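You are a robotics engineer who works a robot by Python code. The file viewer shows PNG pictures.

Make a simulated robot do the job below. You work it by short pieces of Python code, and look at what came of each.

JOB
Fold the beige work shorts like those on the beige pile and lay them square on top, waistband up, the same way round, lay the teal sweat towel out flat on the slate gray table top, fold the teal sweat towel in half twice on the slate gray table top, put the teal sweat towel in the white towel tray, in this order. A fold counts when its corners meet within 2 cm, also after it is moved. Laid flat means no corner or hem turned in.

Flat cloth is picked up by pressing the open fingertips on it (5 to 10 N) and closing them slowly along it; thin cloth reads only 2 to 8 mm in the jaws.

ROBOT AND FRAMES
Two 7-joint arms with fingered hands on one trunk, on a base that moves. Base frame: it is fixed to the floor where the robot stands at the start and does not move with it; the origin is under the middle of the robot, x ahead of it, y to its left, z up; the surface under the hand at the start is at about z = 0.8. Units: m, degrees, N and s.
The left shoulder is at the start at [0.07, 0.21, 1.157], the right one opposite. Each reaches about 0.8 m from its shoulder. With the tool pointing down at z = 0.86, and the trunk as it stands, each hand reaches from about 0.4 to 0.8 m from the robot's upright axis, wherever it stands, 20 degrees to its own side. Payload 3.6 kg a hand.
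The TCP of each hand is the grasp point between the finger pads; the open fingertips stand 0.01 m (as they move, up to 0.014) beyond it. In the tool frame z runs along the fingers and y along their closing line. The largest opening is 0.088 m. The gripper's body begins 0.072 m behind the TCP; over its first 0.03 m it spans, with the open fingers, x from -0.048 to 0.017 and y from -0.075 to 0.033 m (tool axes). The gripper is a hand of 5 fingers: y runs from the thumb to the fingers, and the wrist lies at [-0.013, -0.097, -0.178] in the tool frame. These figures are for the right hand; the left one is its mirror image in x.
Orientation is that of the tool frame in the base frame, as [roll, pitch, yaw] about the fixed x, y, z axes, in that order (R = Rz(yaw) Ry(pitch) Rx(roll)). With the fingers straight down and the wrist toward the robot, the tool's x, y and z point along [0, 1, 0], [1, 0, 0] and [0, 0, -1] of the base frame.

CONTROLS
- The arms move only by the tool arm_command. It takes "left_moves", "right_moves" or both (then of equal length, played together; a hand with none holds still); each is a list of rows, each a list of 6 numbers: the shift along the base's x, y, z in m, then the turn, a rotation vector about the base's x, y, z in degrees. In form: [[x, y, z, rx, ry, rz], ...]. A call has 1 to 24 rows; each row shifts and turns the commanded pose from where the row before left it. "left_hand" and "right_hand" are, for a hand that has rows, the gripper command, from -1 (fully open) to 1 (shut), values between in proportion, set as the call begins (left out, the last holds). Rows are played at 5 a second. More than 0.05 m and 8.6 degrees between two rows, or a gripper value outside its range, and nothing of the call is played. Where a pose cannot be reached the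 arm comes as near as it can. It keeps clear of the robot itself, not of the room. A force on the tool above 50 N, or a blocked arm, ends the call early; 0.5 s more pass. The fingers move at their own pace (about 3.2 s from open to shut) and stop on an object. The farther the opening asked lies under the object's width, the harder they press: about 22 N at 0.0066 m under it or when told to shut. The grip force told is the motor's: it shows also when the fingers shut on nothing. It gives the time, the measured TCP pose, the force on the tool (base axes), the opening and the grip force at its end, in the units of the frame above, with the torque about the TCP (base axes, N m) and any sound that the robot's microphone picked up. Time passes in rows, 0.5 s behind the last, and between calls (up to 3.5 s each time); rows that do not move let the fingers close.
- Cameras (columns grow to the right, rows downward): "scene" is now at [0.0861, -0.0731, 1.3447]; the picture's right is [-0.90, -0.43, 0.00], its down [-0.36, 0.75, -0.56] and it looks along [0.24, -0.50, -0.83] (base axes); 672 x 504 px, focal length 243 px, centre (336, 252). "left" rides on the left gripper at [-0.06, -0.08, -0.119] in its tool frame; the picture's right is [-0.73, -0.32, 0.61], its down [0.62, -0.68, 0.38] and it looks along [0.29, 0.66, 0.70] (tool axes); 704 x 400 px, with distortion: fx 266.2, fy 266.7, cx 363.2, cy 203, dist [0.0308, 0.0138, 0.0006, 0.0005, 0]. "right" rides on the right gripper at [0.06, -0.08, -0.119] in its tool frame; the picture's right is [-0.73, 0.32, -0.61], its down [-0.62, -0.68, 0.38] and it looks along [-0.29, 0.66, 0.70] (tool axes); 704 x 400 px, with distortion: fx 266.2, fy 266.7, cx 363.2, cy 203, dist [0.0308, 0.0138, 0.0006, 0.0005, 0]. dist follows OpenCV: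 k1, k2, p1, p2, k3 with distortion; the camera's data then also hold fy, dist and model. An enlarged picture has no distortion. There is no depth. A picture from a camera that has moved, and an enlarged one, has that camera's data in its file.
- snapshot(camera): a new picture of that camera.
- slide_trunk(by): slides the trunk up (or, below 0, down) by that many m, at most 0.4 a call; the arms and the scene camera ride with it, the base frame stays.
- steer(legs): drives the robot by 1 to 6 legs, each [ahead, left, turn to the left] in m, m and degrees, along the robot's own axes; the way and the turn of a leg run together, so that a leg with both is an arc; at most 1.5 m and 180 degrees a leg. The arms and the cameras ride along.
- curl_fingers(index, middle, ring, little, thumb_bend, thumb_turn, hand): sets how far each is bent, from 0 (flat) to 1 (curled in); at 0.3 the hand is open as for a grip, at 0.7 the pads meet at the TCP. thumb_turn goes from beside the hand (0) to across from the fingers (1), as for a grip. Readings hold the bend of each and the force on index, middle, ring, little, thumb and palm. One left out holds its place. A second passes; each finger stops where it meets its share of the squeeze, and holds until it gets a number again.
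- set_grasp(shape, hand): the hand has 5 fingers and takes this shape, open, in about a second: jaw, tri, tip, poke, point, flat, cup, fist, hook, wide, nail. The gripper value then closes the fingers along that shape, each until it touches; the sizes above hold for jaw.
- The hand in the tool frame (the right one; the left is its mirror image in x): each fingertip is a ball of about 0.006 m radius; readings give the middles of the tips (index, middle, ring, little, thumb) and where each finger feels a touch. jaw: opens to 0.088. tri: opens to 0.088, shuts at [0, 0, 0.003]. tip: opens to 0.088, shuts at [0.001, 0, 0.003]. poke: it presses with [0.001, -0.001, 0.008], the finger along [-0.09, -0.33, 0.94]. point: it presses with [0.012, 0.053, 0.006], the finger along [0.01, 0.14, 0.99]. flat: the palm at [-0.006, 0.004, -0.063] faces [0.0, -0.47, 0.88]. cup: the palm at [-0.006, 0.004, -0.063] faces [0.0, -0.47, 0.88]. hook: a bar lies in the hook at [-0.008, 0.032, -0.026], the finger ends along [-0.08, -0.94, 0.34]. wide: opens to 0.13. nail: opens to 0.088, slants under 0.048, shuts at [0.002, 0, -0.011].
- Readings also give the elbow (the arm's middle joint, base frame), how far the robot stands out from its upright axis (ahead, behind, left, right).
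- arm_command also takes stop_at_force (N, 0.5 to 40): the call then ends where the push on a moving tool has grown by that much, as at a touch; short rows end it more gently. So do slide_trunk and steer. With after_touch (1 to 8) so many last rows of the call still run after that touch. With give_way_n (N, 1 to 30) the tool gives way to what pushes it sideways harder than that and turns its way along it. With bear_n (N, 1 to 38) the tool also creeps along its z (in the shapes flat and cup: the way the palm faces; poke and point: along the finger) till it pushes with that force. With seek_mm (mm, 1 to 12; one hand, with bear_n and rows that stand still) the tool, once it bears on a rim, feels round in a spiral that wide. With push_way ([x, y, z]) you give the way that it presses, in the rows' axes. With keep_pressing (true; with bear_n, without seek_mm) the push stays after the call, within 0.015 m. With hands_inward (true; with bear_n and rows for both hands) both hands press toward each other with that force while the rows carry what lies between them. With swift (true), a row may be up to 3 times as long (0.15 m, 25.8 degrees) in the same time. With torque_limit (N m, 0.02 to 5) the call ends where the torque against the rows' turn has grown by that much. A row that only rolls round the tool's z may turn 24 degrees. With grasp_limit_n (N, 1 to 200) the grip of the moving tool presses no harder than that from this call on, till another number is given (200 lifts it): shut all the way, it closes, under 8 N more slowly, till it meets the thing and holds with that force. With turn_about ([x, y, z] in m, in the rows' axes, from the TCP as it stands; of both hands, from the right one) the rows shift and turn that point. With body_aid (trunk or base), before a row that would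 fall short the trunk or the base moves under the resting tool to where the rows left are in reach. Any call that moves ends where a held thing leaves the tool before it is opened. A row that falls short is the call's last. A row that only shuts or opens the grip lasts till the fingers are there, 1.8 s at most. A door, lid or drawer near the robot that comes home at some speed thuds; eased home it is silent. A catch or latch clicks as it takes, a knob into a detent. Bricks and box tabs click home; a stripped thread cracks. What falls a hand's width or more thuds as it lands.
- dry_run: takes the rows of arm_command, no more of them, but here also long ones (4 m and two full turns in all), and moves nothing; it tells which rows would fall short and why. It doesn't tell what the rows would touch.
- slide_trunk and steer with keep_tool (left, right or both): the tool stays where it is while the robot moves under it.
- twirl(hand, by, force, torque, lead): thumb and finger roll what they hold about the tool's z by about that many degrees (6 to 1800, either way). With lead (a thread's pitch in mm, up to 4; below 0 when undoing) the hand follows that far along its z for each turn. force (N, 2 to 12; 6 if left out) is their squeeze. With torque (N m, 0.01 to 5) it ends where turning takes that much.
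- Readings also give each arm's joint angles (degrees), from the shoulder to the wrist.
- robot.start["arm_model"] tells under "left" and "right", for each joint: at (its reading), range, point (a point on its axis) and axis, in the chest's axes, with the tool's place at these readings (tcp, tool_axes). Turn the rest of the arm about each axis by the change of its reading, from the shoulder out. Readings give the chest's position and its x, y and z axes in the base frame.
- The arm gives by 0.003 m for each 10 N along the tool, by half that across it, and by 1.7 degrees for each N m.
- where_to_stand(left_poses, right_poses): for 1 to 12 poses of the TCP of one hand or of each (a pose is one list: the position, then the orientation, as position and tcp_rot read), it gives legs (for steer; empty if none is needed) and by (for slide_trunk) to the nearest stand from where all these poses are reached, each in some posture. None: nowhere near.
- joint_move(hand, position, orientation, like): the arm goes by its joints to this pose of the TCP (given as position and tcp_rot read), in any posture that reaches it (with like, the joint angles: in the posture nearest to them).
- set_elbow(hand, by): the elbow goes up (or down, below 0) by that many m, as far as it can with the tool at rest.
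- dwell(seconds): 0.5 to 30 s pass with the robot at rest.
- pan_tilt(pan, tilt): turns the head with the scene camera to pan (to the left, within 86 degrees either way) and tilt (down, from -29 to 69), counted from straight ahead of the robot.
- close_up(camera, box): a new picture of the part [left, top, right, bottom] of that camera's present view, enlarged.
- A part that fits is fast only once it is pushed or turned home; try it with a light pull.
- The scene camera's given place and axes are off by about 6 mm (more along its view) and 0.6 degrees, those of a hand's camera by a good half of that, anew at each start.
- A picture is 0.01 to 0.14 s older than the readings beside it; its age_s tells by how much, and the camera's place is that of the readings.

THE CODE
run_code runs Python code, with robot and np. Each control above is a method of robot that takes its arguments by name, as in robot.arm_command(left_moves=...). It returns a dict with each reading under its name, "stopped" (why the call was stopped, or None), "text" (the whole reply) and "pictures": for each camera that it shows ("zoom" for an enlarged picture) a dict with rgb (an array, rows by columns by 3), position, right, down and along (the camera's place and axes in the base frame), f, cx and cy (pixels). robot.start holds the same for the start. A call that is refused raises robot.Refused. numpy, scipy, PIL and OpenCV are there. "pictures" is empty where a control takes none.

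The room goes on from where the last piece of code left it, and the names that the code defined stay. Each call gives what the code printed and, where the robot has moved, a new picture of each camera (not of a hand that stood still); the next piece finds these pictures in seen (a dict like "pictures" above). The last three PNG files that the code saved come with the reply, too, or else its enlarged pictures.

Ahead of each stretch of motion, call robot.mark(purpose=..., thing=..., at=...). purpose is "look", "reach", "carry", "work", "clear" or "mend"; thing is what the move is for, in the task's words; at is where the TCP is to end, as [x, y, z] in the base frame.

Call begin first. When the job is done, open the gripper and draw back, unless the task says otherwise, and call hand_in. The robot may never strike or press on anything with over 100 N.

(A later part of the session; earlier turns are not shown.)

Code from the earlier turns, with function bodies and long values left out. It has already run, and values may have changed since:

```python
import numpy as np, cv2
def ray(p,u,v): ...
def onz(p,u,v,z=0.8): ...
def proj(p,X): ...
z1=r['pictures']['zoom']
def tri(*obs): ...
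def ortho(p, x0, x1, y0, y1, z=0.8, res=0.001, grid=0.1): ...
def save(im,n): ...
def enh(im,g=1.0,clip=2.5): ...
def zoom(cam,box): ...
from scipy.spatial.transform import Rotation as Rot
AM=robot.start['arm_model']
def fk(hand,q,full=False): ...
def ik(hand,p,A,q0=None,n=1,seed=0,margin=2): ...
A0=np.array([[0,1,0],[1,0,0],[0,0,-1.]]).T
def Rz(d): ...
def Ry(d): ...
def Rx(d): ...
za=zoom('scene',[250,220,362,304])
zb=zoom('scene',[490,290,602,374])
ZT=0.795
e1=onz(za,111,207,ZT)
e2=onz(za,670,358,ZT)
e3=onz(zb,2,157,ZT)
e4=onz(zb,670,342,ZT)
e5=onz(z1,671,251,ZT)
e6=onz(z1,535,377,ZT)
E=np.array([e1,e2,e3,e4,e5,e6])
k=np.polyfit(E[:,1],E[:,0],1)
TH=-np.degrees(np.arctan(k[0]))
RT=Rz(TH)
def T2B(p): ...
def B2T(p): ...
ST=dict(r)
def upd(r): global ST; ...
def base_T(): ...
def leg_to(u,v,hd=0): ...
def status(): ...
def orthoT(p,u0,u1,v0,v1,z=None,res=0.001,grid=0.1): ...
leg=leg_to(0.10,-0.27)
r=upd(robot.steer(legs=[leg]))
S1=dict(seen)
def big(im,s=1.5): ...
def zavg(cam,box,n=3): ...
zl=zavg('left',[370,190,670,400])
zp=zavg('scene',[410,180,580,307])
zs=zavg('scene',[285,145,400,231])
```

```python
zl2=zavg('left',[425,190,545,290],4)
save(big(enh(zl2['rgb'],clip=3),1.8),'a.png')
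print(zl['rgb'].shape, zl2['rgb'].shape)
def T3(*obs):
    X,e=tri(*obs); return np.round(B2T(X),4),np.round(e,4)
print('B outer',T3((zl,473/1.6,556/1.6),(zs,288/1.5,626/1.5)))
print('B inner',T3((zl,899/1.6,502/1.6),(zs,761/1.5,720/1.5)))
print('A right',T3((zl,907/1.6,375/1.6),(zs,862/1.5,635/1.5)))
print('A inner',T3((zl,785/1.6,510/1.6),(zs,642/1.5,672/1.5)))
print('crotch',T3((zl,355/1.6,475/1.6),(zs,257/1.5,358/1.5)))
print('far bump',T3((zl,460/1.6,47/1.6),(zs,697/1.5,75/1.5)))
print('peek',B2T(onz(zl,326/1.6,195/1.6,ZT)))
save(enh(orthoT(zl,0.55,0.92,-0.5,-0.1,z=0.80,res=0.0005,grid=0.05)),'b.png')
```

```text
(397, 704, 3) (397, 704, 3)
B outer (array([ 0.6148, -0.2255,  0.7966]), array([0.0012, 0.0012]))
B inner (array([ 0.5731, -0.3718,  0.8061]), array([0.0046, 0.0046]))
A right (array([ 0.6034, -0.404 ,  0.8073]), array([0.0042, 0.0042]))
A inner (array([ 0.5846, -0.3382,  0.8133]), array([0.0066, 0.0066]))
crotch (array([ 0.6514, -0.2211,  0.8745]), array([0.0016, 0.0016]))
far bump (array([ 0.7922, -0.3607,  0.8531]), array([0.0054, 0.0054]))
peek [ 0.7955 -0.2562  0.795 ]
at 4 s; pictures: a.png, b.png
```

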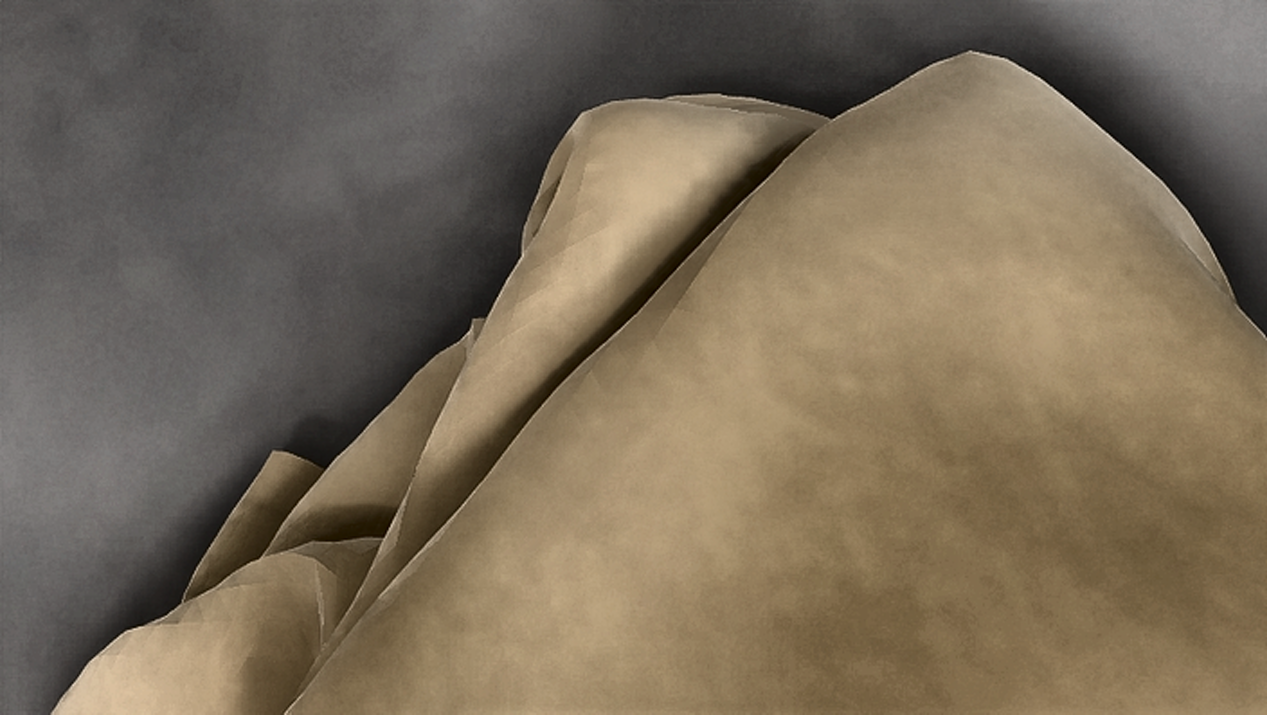

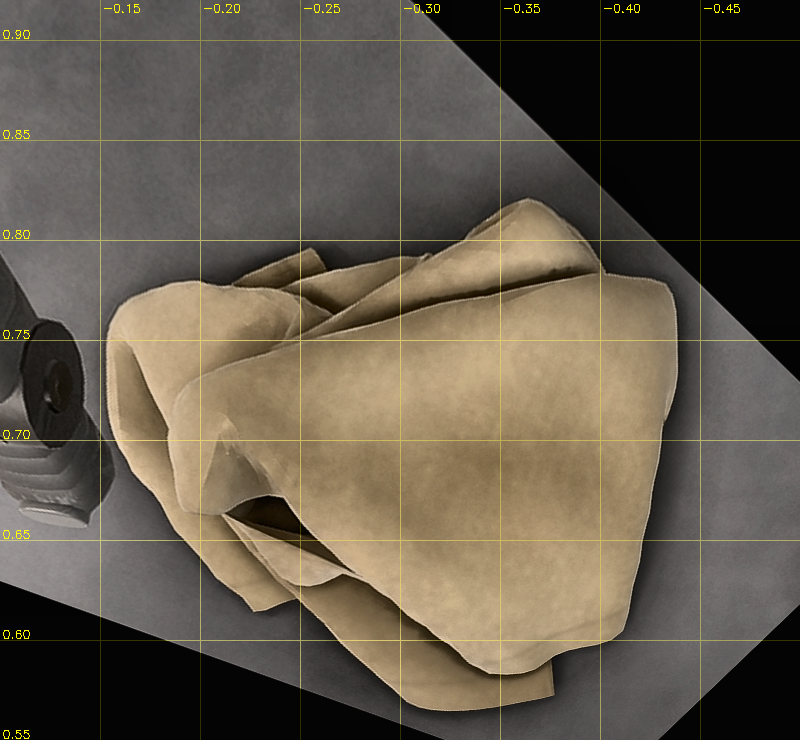

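```python
from scipy.interpolate import PchipInterpolator
from scipy.spatial.transform import RotationSpline, Slerp
def ori(yaw=0,tilt=0,roll=0):
    # table frame: yaw about z, tilt>0 fingers point away from wrist, roll about closing line
    return Rz(yaw)@Ry(-tilt)@Rx(roll)@A0
def cur(h):
    return B2T(ST[h+'_position']), RT.T@Rot.from_euler('xyz',ST[h+'_tcp_rot'],degrees=True).as_matrix()
def dense(h,wps,N=400,start=None):
    p0,R0=start or cur(h); Ps=[p0]; Rs=[R0]
    for w in wps:
        p,R=w if isinstance(w,tuple) else (w,None)
        Ps.append(np.array(p,float) if p is not None else Ps[-1]); Rs.append(R if R is not None else Rs[-1])
    return np.array(Ps),Rot.from_matrix(np.array(Rs))
def plan(paths,step=0.04,astep=7.5,smooth=True,ease=True,starts=None):
    D={h:dense(h,w,start=(starts or {}).get(h)) for h,w in paths.items() if w}
    seg=np.max([np.maximum(np.linalg.norm(np.diff(P,axis=0),axis=1)/step,np.degrees((R[1:]*R[:-1].inv()).magnitude())/astep) for P,R in D.values()],0)
    seg=np.maximum(seg,1e-3); s=np.r_[0,np.cumsum(seg)]
    n=max(1,int(np.ceil(s[-1])))
    while True:
        w=np.ones(n)
        if ease and n>=3: w=np.r_[0.55,np.ones(max(n-1,1)),0.45]
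        t=np.r_[0,np.cumsum(w)]/w.sum()*s[-1]; t[-1]=s[-1]
        out={};ok=True
        for h,(P,R) in D.items():
            p=PchipInterpolator(s,P)(t) if smooth and len(s)>2 else np.stack([np.interp(t,s,P[:,i]) for i in range(3)],1)
            r=Slerp(s,R)(t)
            dp=np.diff(p,axis=0)@RT.T; dr=np.degrees((r[1:]*r[:-1].inv()).as_rotvec())@RT.T
            if np.linalg.norm(dp,axis=1).max()>0.0495 or np.linalg.norm(dr,axis=1).max()>8.5: ok=False
            out[h]=np.hstack([dp,dr])
        if ok: return out
        n+=1
def go(L=None,R=None,gl=None,gr=None,step=0.04,astep=7.5,smooth=True,ease=True,quiet=False,**kw):
    rows=plan({'left':L,'right':R},step,astep,smooth,ease); n=len(next(iter(rows.values())))
    k=int(np.ceil(n/24)); idx=np.array_split(np.arange(n),k)
    for i in idx:
        a={h+'_moves':rows[h][i].round(5).tolist() for h in rows}
        if gl is not None: a['left_hand']=gl
        if gr is not None: a['right_hand']=gr
        r=upd(robot.arm_command(**a,**kw))
        if r['stopped']: print('STOPPED',r['stopped']); break
    extra=[l for l in r['text'].split('\n') if not any(l.startswith(s) for s in('t:','left_','right_','trunk travel','robot x','stands out','chest','head pan'))]
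    if extra: print(extra)
    if not quiet: status()
    return r
def dry(L=None,R=None):
    rows=plan({'left':L,'right':R},0.045,8,True,False); n=len(next(iter(rows.values())))
    if n>24:
        k=int(np.ceil(n/24)); nr={}
        for h,a in rows.items():
            o=[]
            for i in range(0,n,k):
                rr=Rot.identity()
                for x in a[i:i+k]: rr=Rot.from_rotvec(np.radians(x[3:]))*rr
                o.append(np.r_[a[i:i+k,:3].sum(0),np.degrees(rr.as_rotvec())])
            nr[h]=np.array(o)
        rows=nr
    r=robot.dry_run(**{h+'_moves':rows[h].round(5).tolist() for h in rows}); print(r['text'][:900]); return r
def mark(purpose,thing,at): robot.mark(purpose=purpose,thing=thing,at=T2B(at).round(3).tolist())
def G(w): return float(np.clip(1-w/0.044,-1,1))
def chestT():
    return B2T(ST['chest position']), RT.T@np.array(ST['chest axes']).T
def ikT(h,p,R,q0=None,n=1,chest=None):
    c,C=chestT()
    if chest is not None: c=np.array(chest,float); C=np.eye(3)
    e,q=ik(h,C.T@(np.array(p)-c),C.T@R,q0=q0 if q0 is not None else [80,57,-100,110,36,-50,78],n=n)
    return round(e,2),np.round(q),np.round(c+C@fk(h,q,True)[2][3],2)
def rpy(R): return Rot.from_matrix(RT@R).as_euler('xyz',degrees=True).tolist()
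for yaw in (-20,-35,-50):
    print('L',yaw,ikT('left',[0.63,-0.215,0.8],ori(yaw)))
for yaw in (30,45,60,75):
    print('R',yaw,ikT('right',[0.62,-0.41,0.8],ori(yaw)))
dry(L=[([0.62,-0.20,0.93],ori(-45))])
```

```text
L -20 (np.float64(0.0), array([  74.,   33., -103.,  100.,   36.,  -52.,   69.]), array([0.43, 0.08, 1.08]))
L -35 (np.float64(0.0), array([  77.,   35., -105.,   97.,   46.,  -40.,   50.]), array([0.43, 0.09, 1.09]))
L -50 (np.float64(0.0), array([  78.,   35., -107.,   93.,   64.,  -32.,   22.]), array([0.43, 0.09, 1.09]))
R 30 (np.float64(0.0), array([  79.,   46., -109.,  103.,   44.,  -37.,   51.]), array([ 0.39, -0.69,  1.1 ]))
R 45 (np.float64(0.0), array([  79.,   47., -108.,   99.,   64.,  -30.,   20.]), array([ 0.39, -0.69,  1.1 ]))
R 60 (np.float64(0.0), array([ 72.,  47., -97.,  93.,  87., -35., -18.]), array([ 0.38, -0.69,  1.08]))
R 75 (np.float64(0.0), array([  77.,   44., -103.,   86.,  110.,  -38.,  -48.]), array([ 0.4 , -0.68,  1.09]))
every row is in reach
left fingertips at the last pose, as now bent (base frame): [[0.554, -0.413, 0.929], [0.567, -0.407, 0.928], [0.58, -0.401, 0.931], [0.59, -0.393, 0.947], [0.512, -0.324, 0.93]]
at 4 s; pictures: scene
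```

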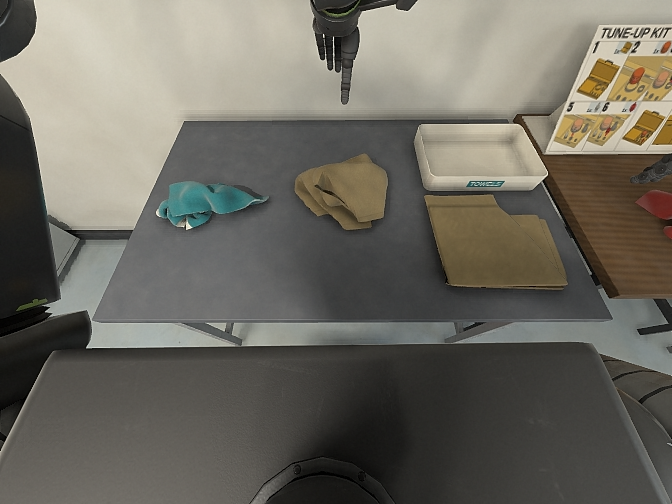

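```python
mark('reach','beige work shorts',[0.625,-0.21,0.89])
r=go(L=[([0.62,-0.205,0.89],ori(-45))],gl=G(0.045))
e,q,el=ikT('right',[0.615,-0.42,0.90],ori(55)); print(e,q,el)
mark('reach','beige work shorts',[0.615,-0.42,0.90])
r=upd(robot.joint_move(hand='right',position=T2B([0.615,-0.42,0.90]).tolist(),orientation=rpy(ori(55)),like=q.tolist())); status()
```

```text
["left joints allow a turn about the tool's z of: [0.0, -140.0]"]
t 6.9 base T [ 0.097 -0.27   0.344] chest z 1.1566 stopped None
  left T [ 0.6192 -0.2035  0.8908] rot [-179.9, 0.2, 28.1] F [0.1, -0.1, 0.6] w 0.0448 g 0.0 ff [0.0, 0.1, 0.0, 0.0, 0.1, 0.0] q [105.3, 35.2, -126.2, 106.2, 68.9, -27.9, 40.5]
  right T [ 0.4292 -0.7502  1.0774] rot [-179.9, -0.2, 73.3] F [0.0, -0.3, -0.1] w 0.0877 g 0.1 ff [0.0, 0.0, 0.0, 0.0, 0.0, 0.1] q [-66.4, 65.4, 95.1, 122.4, 91.0, -81.0, 8.0]
0.0 [  97.   52. -114.  105.   93.  -35.   -5.] [ 0.38 -0.71  1.17]
t 12.1 base T [ 0.097 -0.27   0.344] chest z 1.1592 stopped None
  left T [ 0.6193 -0.2029  0.8911] rot [180.0, 0.2, 28.1] F [-0.2, 0.1, 0.0] w 0.0448 g 0.0 ff [0.0, 0.1, 0.1, 0.0, 0.0, 0.0] q [105.1, 35.2, -126.3, 106.4, 68.1, -27.9, 41.1]
  right T [ 0.6154 -0.42    0.8996] rot [-179.9, -0.1, 128.4] F [0.2, 0.4, 0.0] w 0.0877 g 0.0 ff [0.0, 0.1, 0.0, 0.1, 0.0, 0.0] q [93.2, 52.8, -108.8, 105.2, 90.2, -36.9, -4.3]
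at 12 s; pictures: scene, right, left
```

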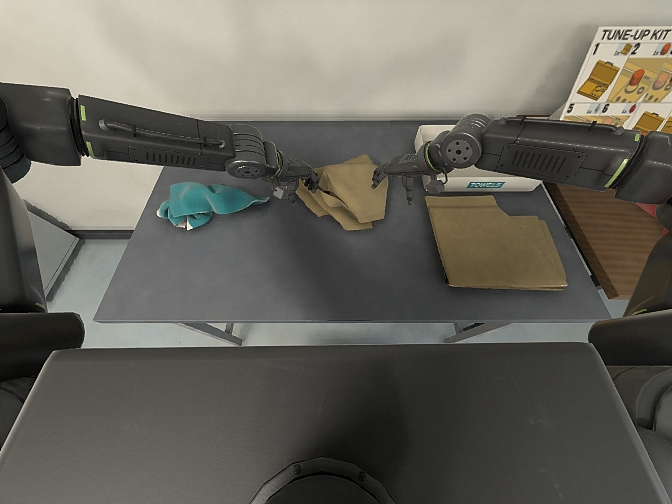

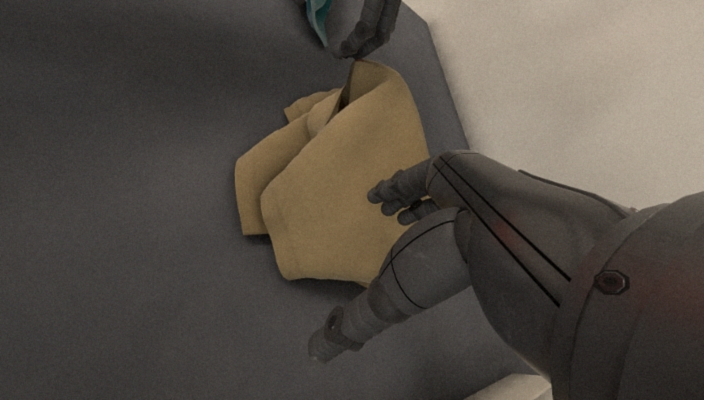

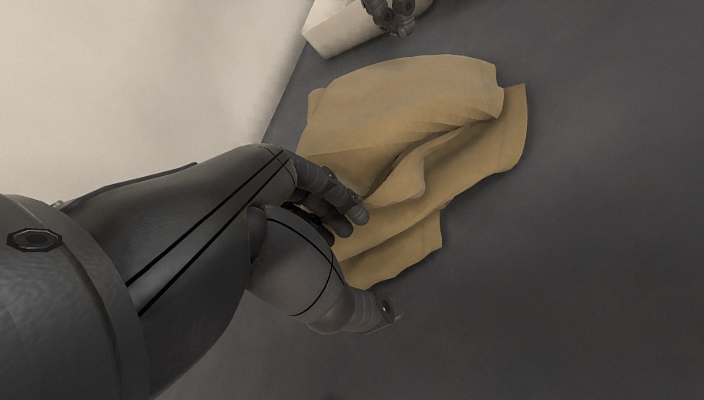

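```python
S2=dict(seen)
zl3=zavg('left',[290,50,570,310]); zr3=zavg('right',[200,60,440,310])
print(zl3['rgb'].shape,zr3['rgb'].shape)
save(big(enh(zl3['rgb']),2),'a.png'); save(big(enh(zr3['rgb']),2),'b.png')
save(np.hstack([enh(orthoT(p,0.54,0.76,-0.46,-0.14,z=0.80,res=0.0005,grid=0.02)) for p in (zl3,zr3)]),'c.png')
```

```text
(397, 704, 3) (397, 704, 3)
at 12 s; pictures: a.png, b.png, c.png
```

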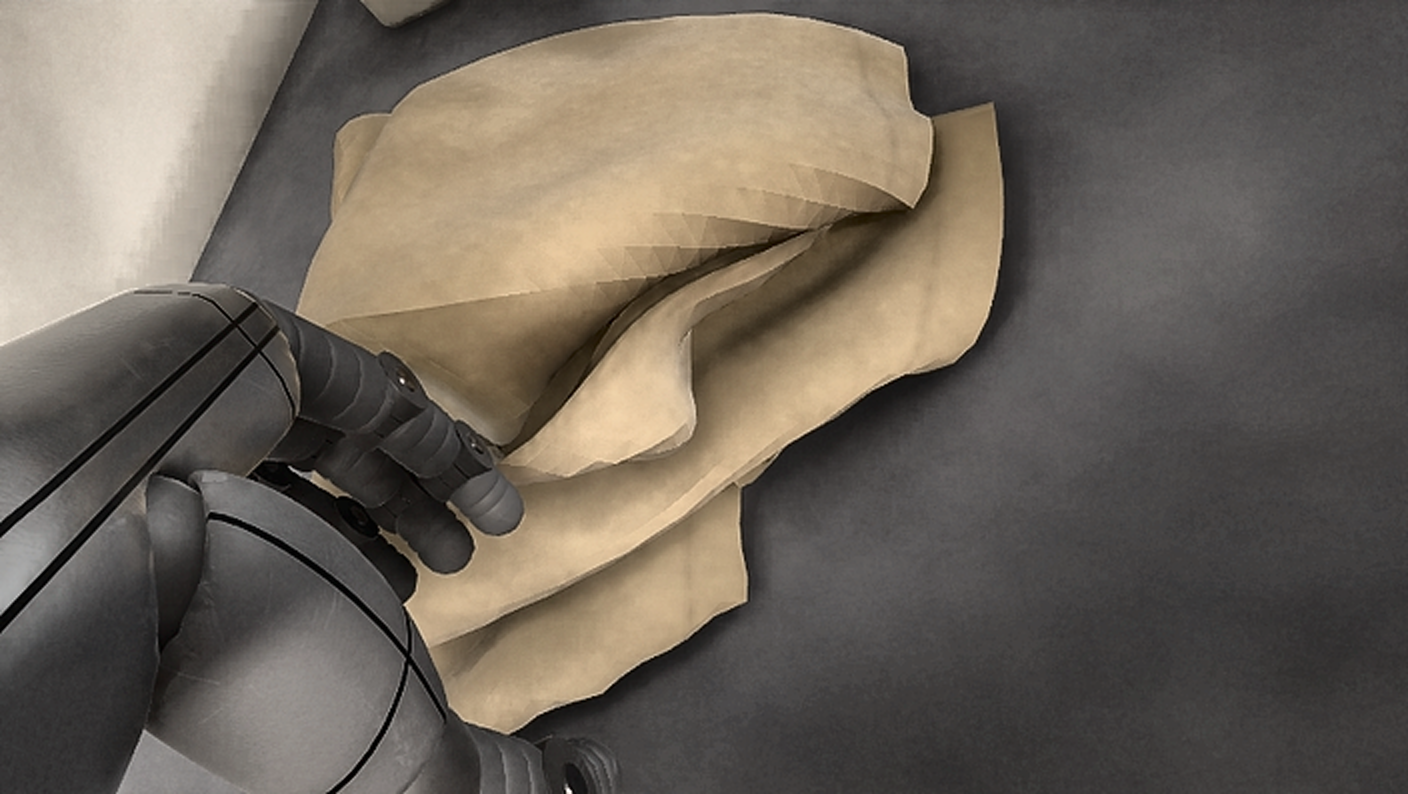

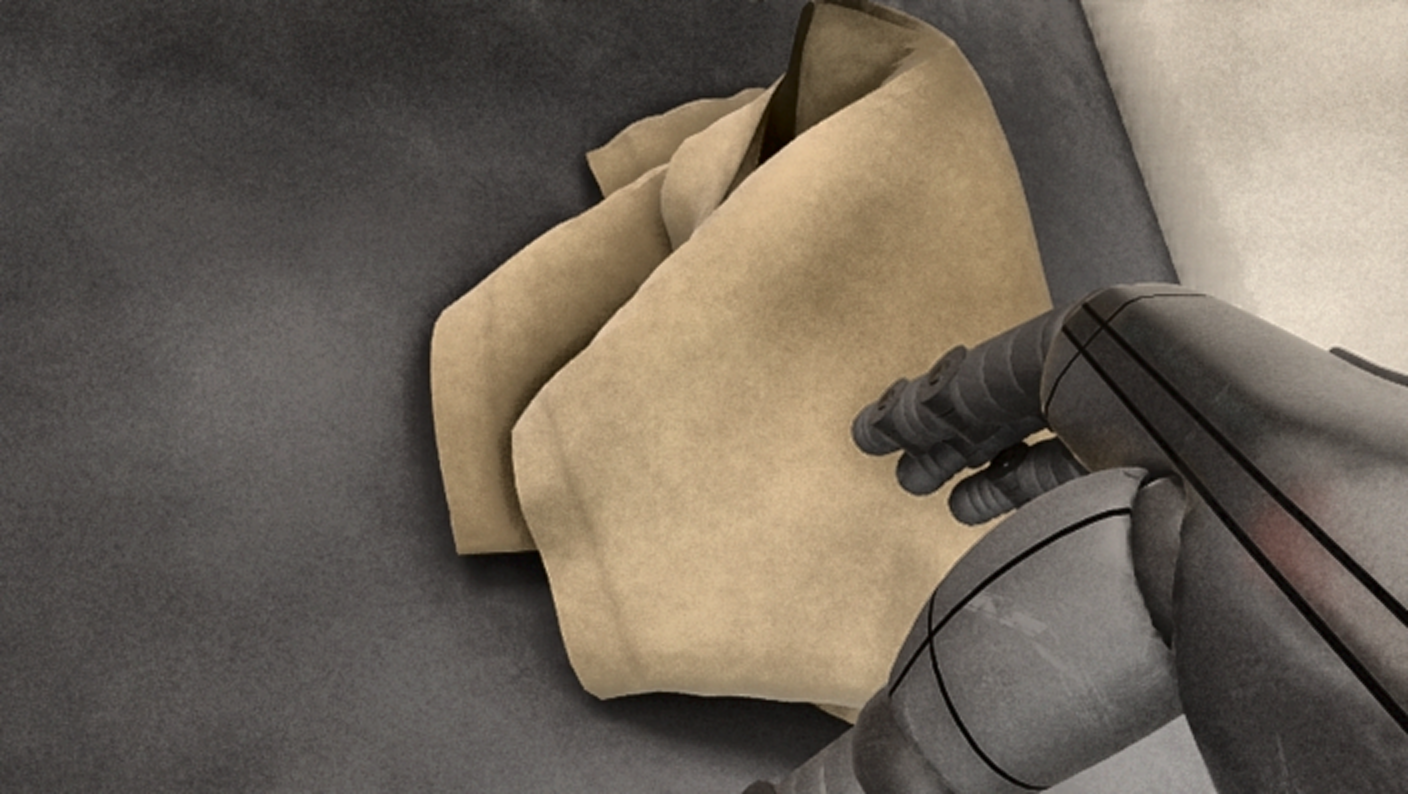

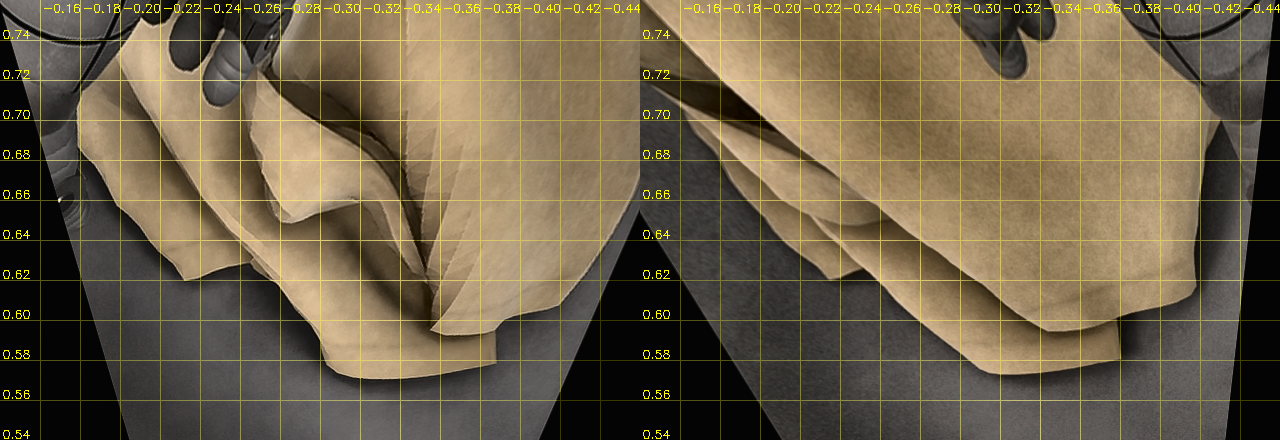

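```python
print('B outer',T3((zl3,747/2,601/2),(zr3,586/2,153/2)))
print('B inner',T3((zl3,994/2,102/2),(zr3,458/2,554/2)))
print('A right',T3((zl3,904/2,48/2),(zr3,590/2,692/2)))
print('B outer edge pt',T3((zl3,603/2,692/2),(zr3,690/2,100/2)))
print(ST['left_fingertips'])
```

```text
B outer (array([ 0.621 , -0.2323,  0.7977]), array([0.0005, 0.0005]))
B inner (array([ 0.578 , -0.3824,  0.8057]), array([0.0015, 0.0015]))
A right (array([ 0.6095, -0.4168,  0.8026]), array([0.0035, 0.0035]))
B outer edge pt (array([ 0.6568, -0.1983,  0.8063]), array([0.0034, 0.0034]))
[[-0.0052, 0.0281, 0.0028], [0.009, 0.0296, 0.0032], [0.0231, 0.0293, 0.0], [0.0353, 0.0316, -0.0103], [0.0004, -0.029, 0.003]]
at 12 s; pictures: none, as the robot has not moved
```

```python
pl=[0.638,-0.218]; pr=[0.632,-0.423]
mark('reach','beige work shorts',pl+[0.803])
r=go(L=[([pl[0]-0.008,pl[1]+0.008,0.84],ori(-48)),(pl+[0.812],ori(-48))],R=[([pr[0],pr[1]-0.003,0.85],ori(65)),(pr+[0.812],ori(68))],gl=G(0.04),gr=G(0.04),step=0.014)
Z=[0,0,0,0,0,0]
def still(hands,n,gl=None,gr=None,quiet=False,**kw):
    a={{'l':'left','r':'right'}[h]+'_moves':[Z]*n for h in hands}
    if gl is not None: a['left_hand']=gl
    if gr is not None: a['right_hand']=gr
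    r=upd(robot.arm_command(**a,**kw))
    extra=[l for l in r['text'].split('\n') if not any(l.startswith(s) for s in('t:','left_','right_','trunk travel','robot x','stands out','chest','head pan'))]
    if extra: print(extra)
    if not quiet: status()
    return r
r=still('lr',6,bear_n=7)
```

```text
["left joints allow a turn about the tool's z of: [0.0, -140.0]", "right joints allow a turn about the tool's z of: [10.0, -70.0]"]
t 14.2 base T [ 0.097 -0.27   0.344] chest z 1.1573 stopped None
  left T [ 0.6374 -0.2169  0.8129] rot [179.9, 0.1, 25.6] F [-0.1, 1.2, 2.9] w 0.0403 g 0.3 ff [0.1, 0.0, 0.0, 0.1, 0.0, 0.0] q [91.5, 30.1, -123.3, 94.0, 63.8, -23.3, 36.3]
  right T [ 0.6316 -0.4221  0.8142] rot [179.5, 0.3, 141.2] F [-0.2, -0.8, 4.5] w 0.0396 g 0.1 ff [0.0, 0.0, 0.0, 0.0, 0.1, 0.1] q [78.4, 46.6, -103.3, 88.8, 105.9, -35.4, -39.1]
["left joints allow a turn about the tool's z of: [0.0, -140.0]", "right joints allow a turn about the tool's z of: [10.0, -70.0]"]
t 16.3 base T [ 0.097 -0.27   0.344] chest z 1.1572 stopped None
  left T [ 0.6379 -0.2174  0.8117] rot [179.6, 0.0, 25.5] F [-1.1, 1.6, 7.0] w 0.04 g 0.0 ff [0.1, 0.0, 0.1, 0.0, 0.1, 0.0] q [91.1, 30.0, -123.2, 93.6, 63.5, -23.1, 36.4]
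  right T [ 0.6318 -0.4224  0.8137] rot [179.4, 0.4, 141.3] F [-0.8, -0.9, 6.1] w 0.0396 g 0.1 ff [0.1, 0.0, 0.0, 0.0, 0.0, 0.0] q [78.0, 46.6, -102.9, 88.5, 106.2, -35.4, -39.7]
at 17 s; pictures: scene, right, left
```

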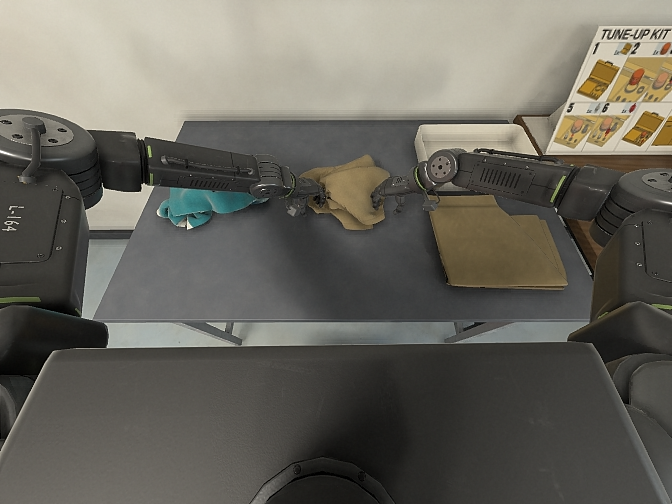

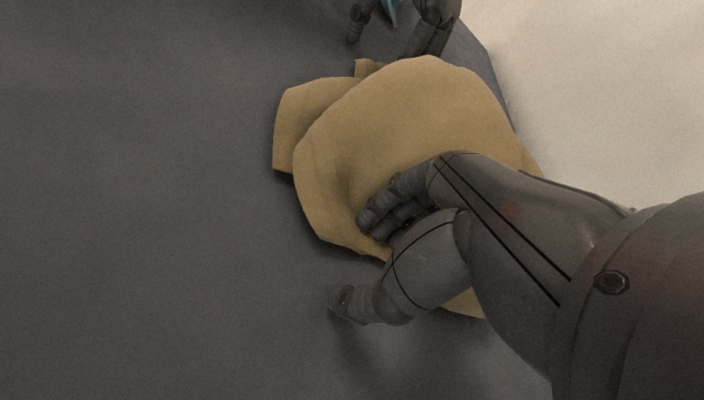

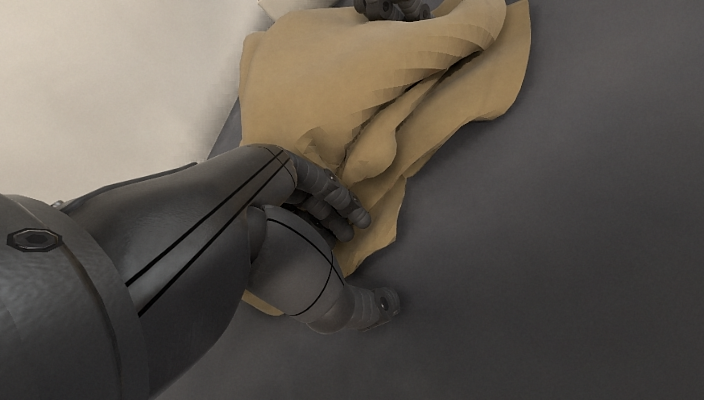

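```python
mark('work','beige work shorts',pl+[0.812])
r=still('lr',9,gl=1,gr=1,bear_n=6)
print(ST['left_fingertips'],ST['right_fingertips'])
```

```text
["left joints allow a turn about the tool's z of: [0.0, -140.0]", "right joints allow a turn about the tool's z of: [10.0, -60.0]"]
t 22.8 base T [ 0.097 -0.27   0.344] chest z 1.1572 stopped None
  left T [ 0.6376 -0.2176  0.8123] rot [179.9, 0.0, 25.6] F [0.1, 0.7, 5.8] w 0.0 g 21.9 ff [0.0, 0.0, 0.0, 0.0, 0.0, 0.1] q [91.4, 29.9, -123.3, 93.7, 64.0, -23.4, 36.2]
  right T [ 0.6317 -0.422   0.8116] rot [179.7, 0.3, 141.2] F [0.0, -0.1, 7.5] w 0.0 g 22.3 ff [0.1, 0.0, 0.0, 0.0, 0.1, 0.1] q [77.9, 46.4, -103.0, 88.3, 105.9, -35.5, -39.4]
[[-0.0058, 0.0026, 0.0036], [0.008, 0.0048, 0.0046], [0.0232, -0.0008, -0.0002], [0.0359, -0.001, -0.0098], [0.0016, -0.0083, 0.0039]] [[0.006, -0.0004, 0.0028], [-0.0081, -0.0011, 0.0033], [-0.0228, -0.0012, 0.0008], [-0.0357, -0.0003, -0.0094], [-0.0004, 0.0023, 0.001]]
at 23 s; pictures: scene, right, left
```

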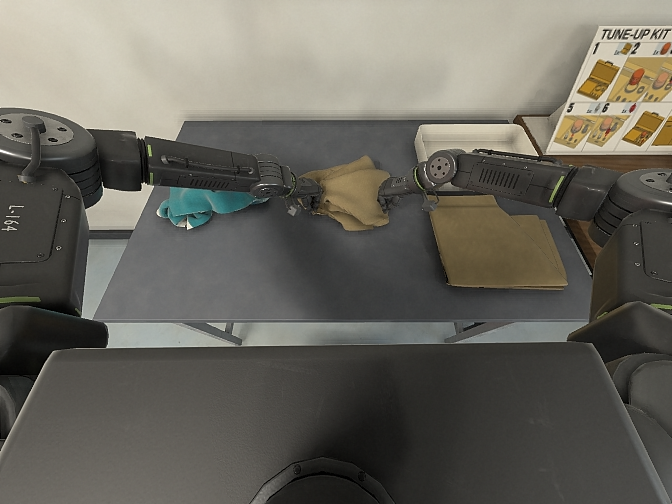

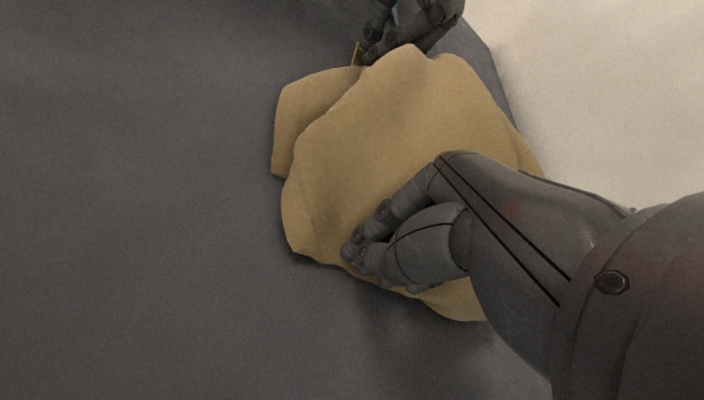

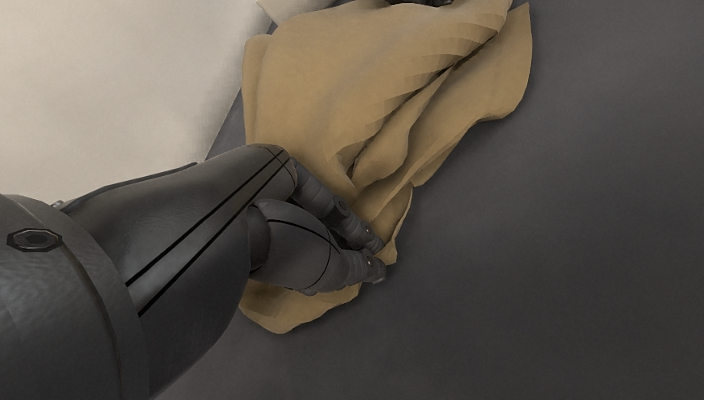

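```python
mark('work','beige work shorts',[0.63,-0.21,0.865])
r=go(L=[[0.632,-0.21,0.865]],R=[[0.628,-0.428,0.865]],step=0.015)
print(ST['left_fingertips'],ST['right_fingertips'])
```

```text
["left joints allow a turn about the tool's z of: [0.0, -140.0]", "right joints allow a turn about the tool's z of: [10.0, -70.0]"]
t 25.5 base T [ 0.097 -0.27   0.344] chest z 1.1571 stopped None
  left T [ 0.6322 -0.2102  0.8621] rot [180.0, 0.1, 25.6] F [0.2, -0.4, -0.5] w 0.0 g 21.8 ff [0.0, 0.0, 0.1, 0.0, 0.0, 0.0] q [98.3, 33.7, -122.6, 100.3, 70.2, -27.1, 33.1]
  right T [ 0.6279 -0.4289  0.8621] rot [179.8, 0.2, 141.3] F [0.1, -0.1, -0.6] w 0.0 g 3.3 ff [0.1, 0.1, 0.0, 0.1, 0.1, 0.1] q [83.0, 50.4, -101.2, 94.2, 104.9, -40.7, -34.9]
[[-0.0058, 0.0026, 0.0036], [0.008, 0.0048, 0.0046], [0.0232, -0.0008, -0.0002], [0.0359, -0.001, -0.0098], [-0.0008, -0.0081, 0.0038]] [[0.0077, 0.0032, 0.0044], [-0.0107, 0.0013, 0.0034], [-0.0231, 0.0036, 0.0014], [-0.0359, 0.0046, -0.0095], [-0.0013, -0.0004, -0.0004]]
at 26 s; pictures: scene, right, left
```

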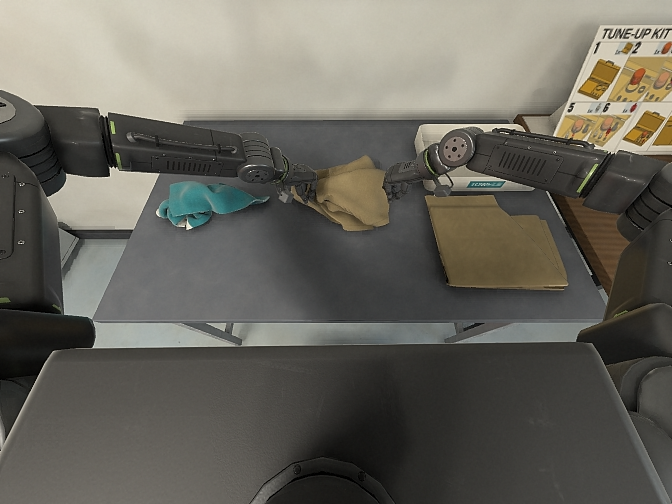

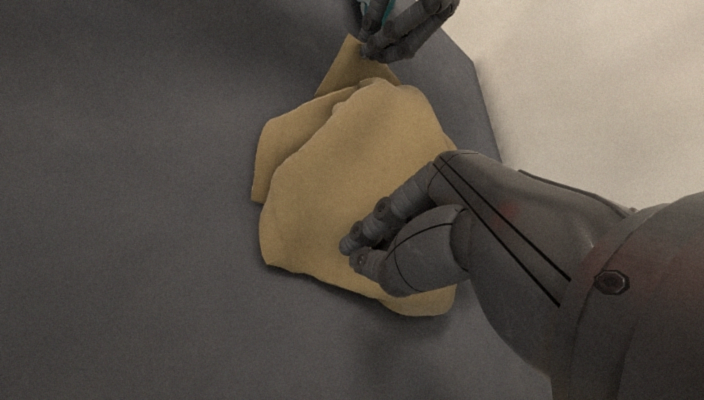

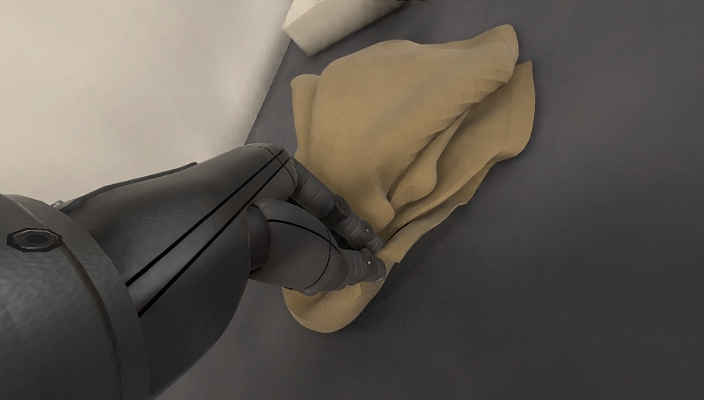

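```python
mark('work','beige work shorts',[0.50,-0.02,0.90])
r=go(L=[([0.58,-0.13,0.90],ori(-45)),([0.49,-0.02,0.90],ori(-40))],R=[[0.62,-0.43,0.89],[0.60,-0.43,0.92]],gr=G(0.06),step=0.03)
print(ST['left_fingertips'])
```

```text
["left joints allow a turn about the tool's z of: [150.0, -60.0]", "right joints allow a turn about the tool's z of: [170.0, -80.0]"]
t 29.3 base T [ 0.097 -0.27   0.344] chest z 1.1586 stopped None
  left T [ 0.4894 -0.02    0.8999] rot [180.0, -0.1, 33.0] F [0.1, -1.0, -0.1] w 0.0 g 21.8 ff [0.1, 0.0, 0.1, 0.0, 0.0, 0.0] q [105.2, 86.5, -123.6, 133.6, 69.9, -39.5, 12.4]
  right T [ 0.5999 -0.4297  0.9204] rot [179.8, 0.2, 141.3] F [0.4, -0.3, -0.4] w 0.0673 g 0.1 ff [0.0, 0.0, 0.0, 0.0, 0.0, 0.0] q [91.0, 55.9, -102.0, 104.6, 103.9, -44.4, -27.5]
[[-0.0058, 0.0026, 0.0036], [0.008, 0.0048, 0.0046], [0.0232, -0.0008, -0.0002], [0.0359, -0.001, -0.0098], [-0.0004, -0.0072, 0.0042]]
at 30 s; pictures: scene, right, left
```

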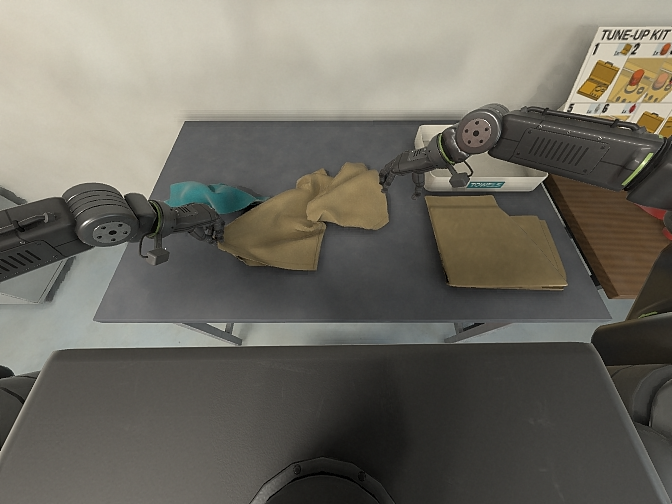

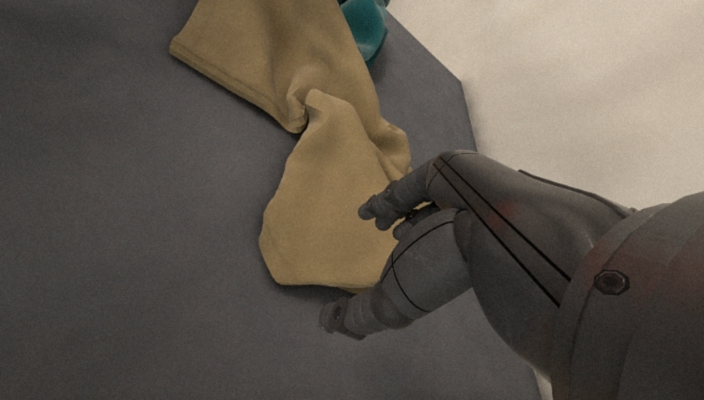

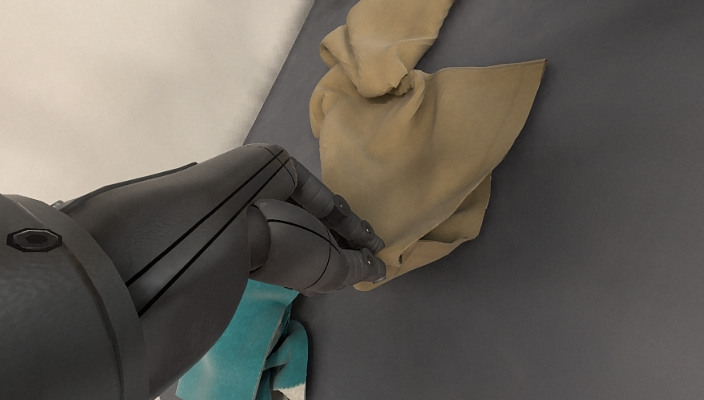

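```python
zs=zavg('scene',[205,135,405,285]); save(big(enh(zs['rgb']),2),'a.png')
zr=zavg('right',[200,40,450,310]); save(big(enh(zr['rgb']),1.8),'b.png')
zl=zavg('left',[280,0,570,300]); save(big(enh(zl['rgb']),1.8),'c.png')
```

```text
at 30 s; pictures: a.png, b.png, c.png
```

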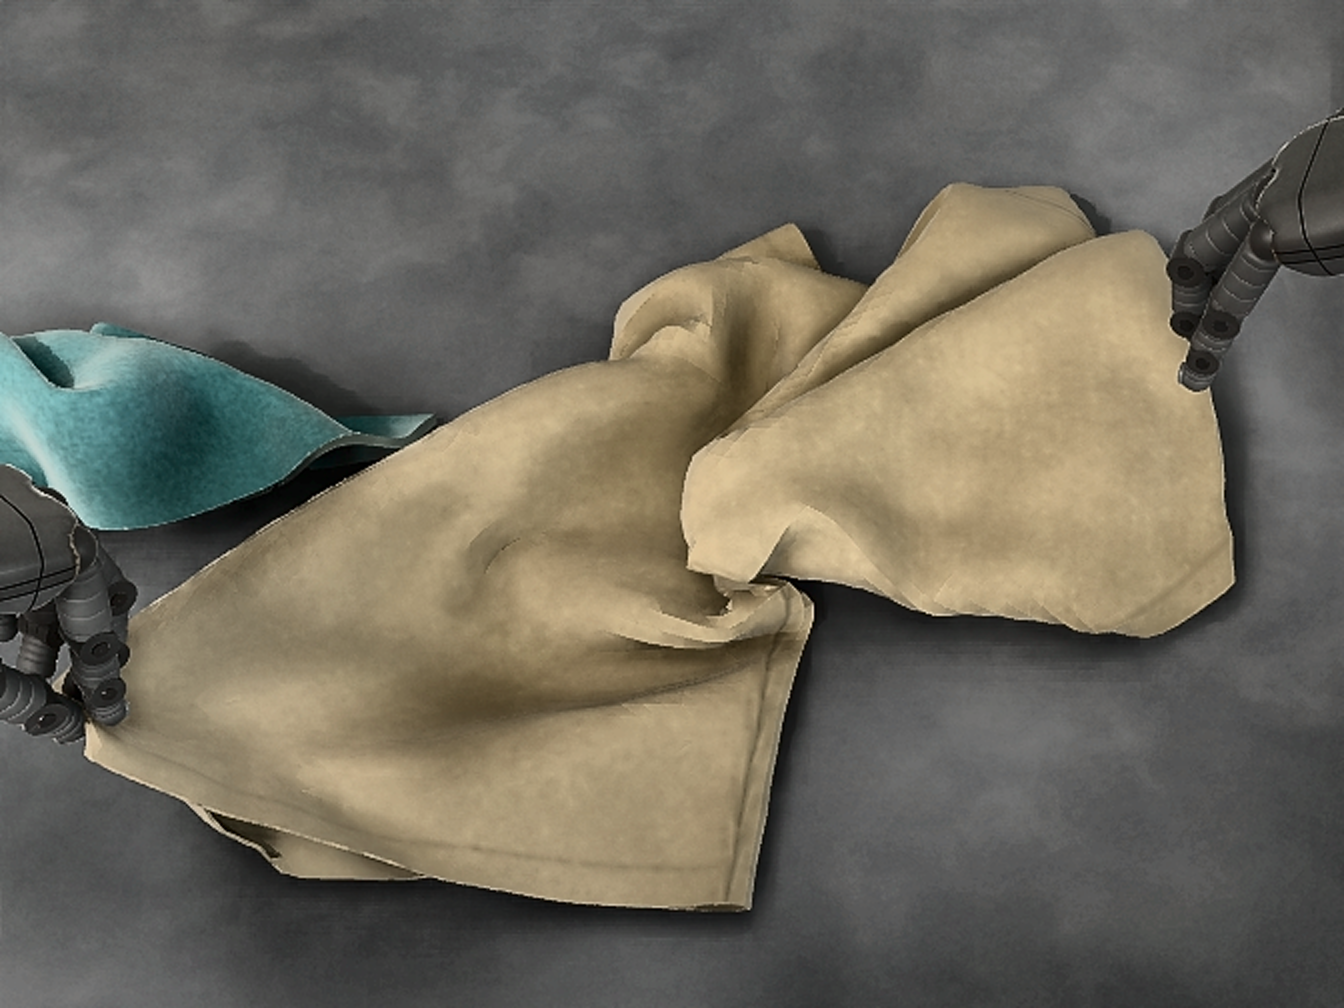

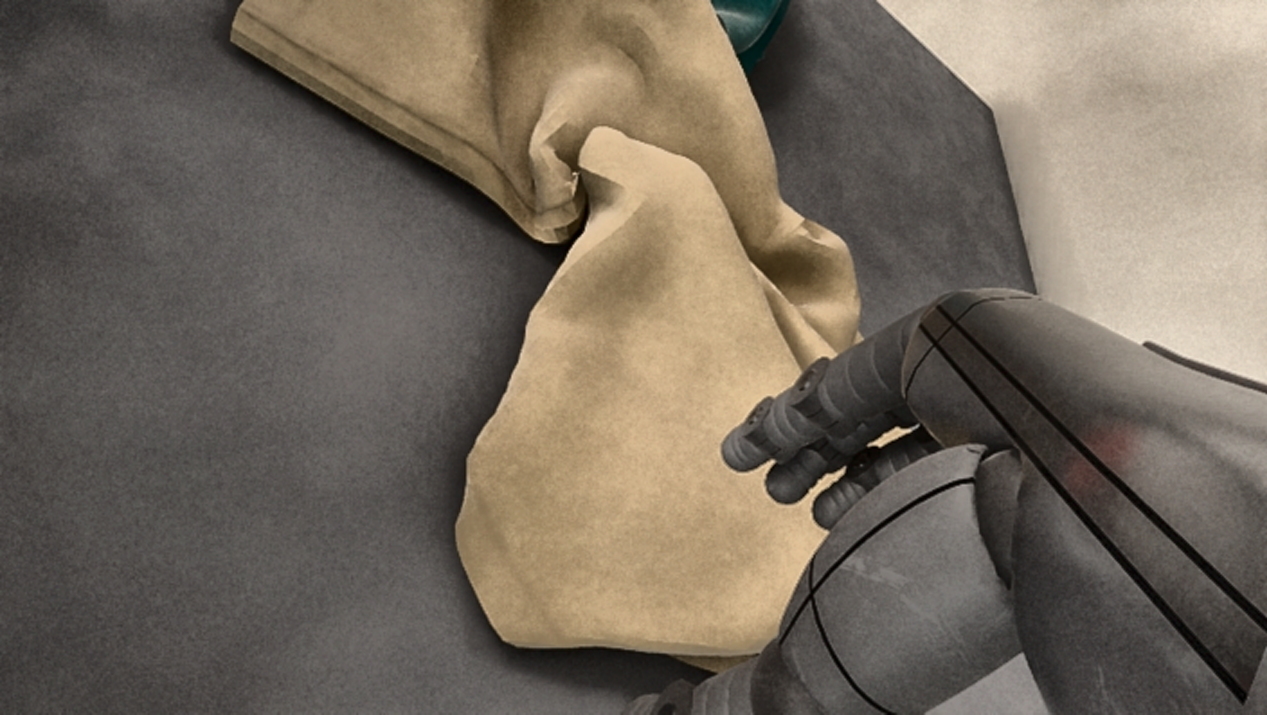

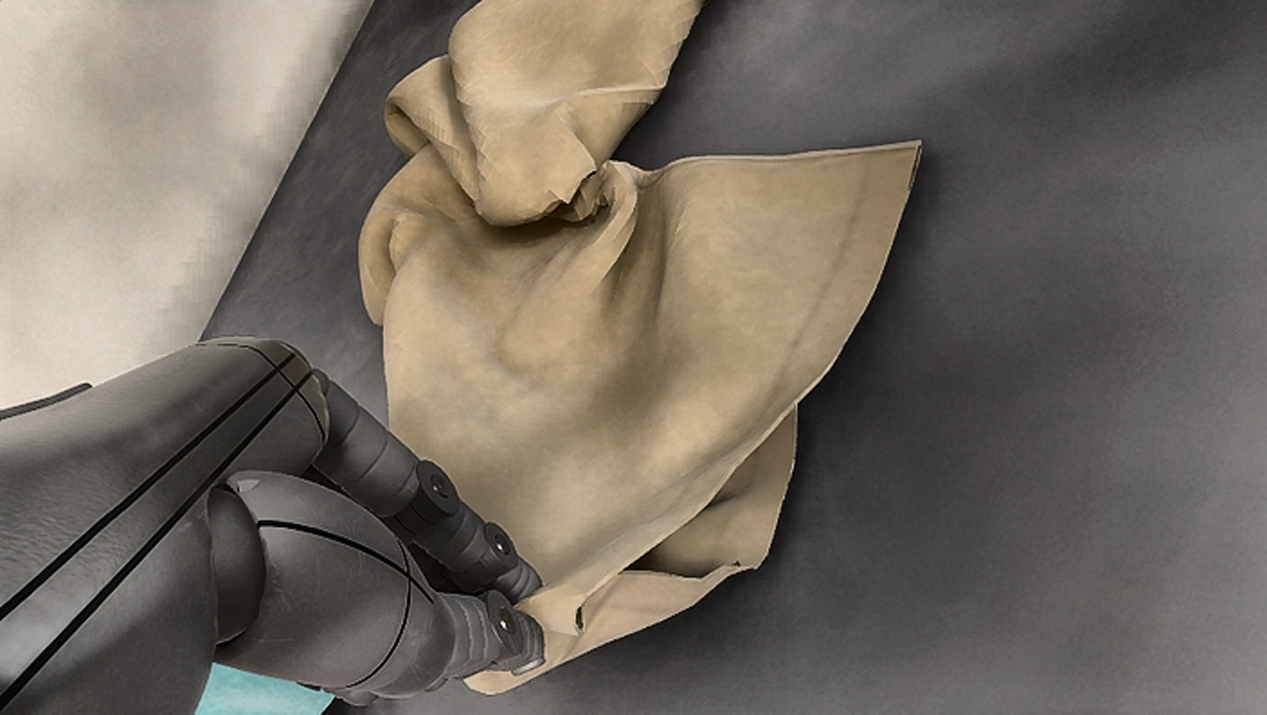

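```python
ZT=0.80
print(T3((zs,1233/2,583/2),(zr,505/1.8,642/1.8)), T3((zs,1150/2,637/2),(zr,457/1.8,535/1.8)), T3((zs,750/2,910/2),(zr,232/1.8,38/1.8),(zl,921/1.8,142/1.8)))
save(np.hstack([enh(orthoT(p,0.54,0.84,-0.48,-0.2,z=0.81,res=0.0005,grid=0.02)) for p in (zs,zr)]),'c.png')
```

```text
(array([ 0.6109, -0.419 ,  0.7761]), array([0.0019, 0.0019])) (array([ 0.5858, -0.383 ,  0.7736]), array([0.0019, 0.0019])) (array([ 0.4552, -0.2292,  0.8017]), array([0.0045, 0.0036, 0.0038]))
at 30 s; pictures: c.png
```

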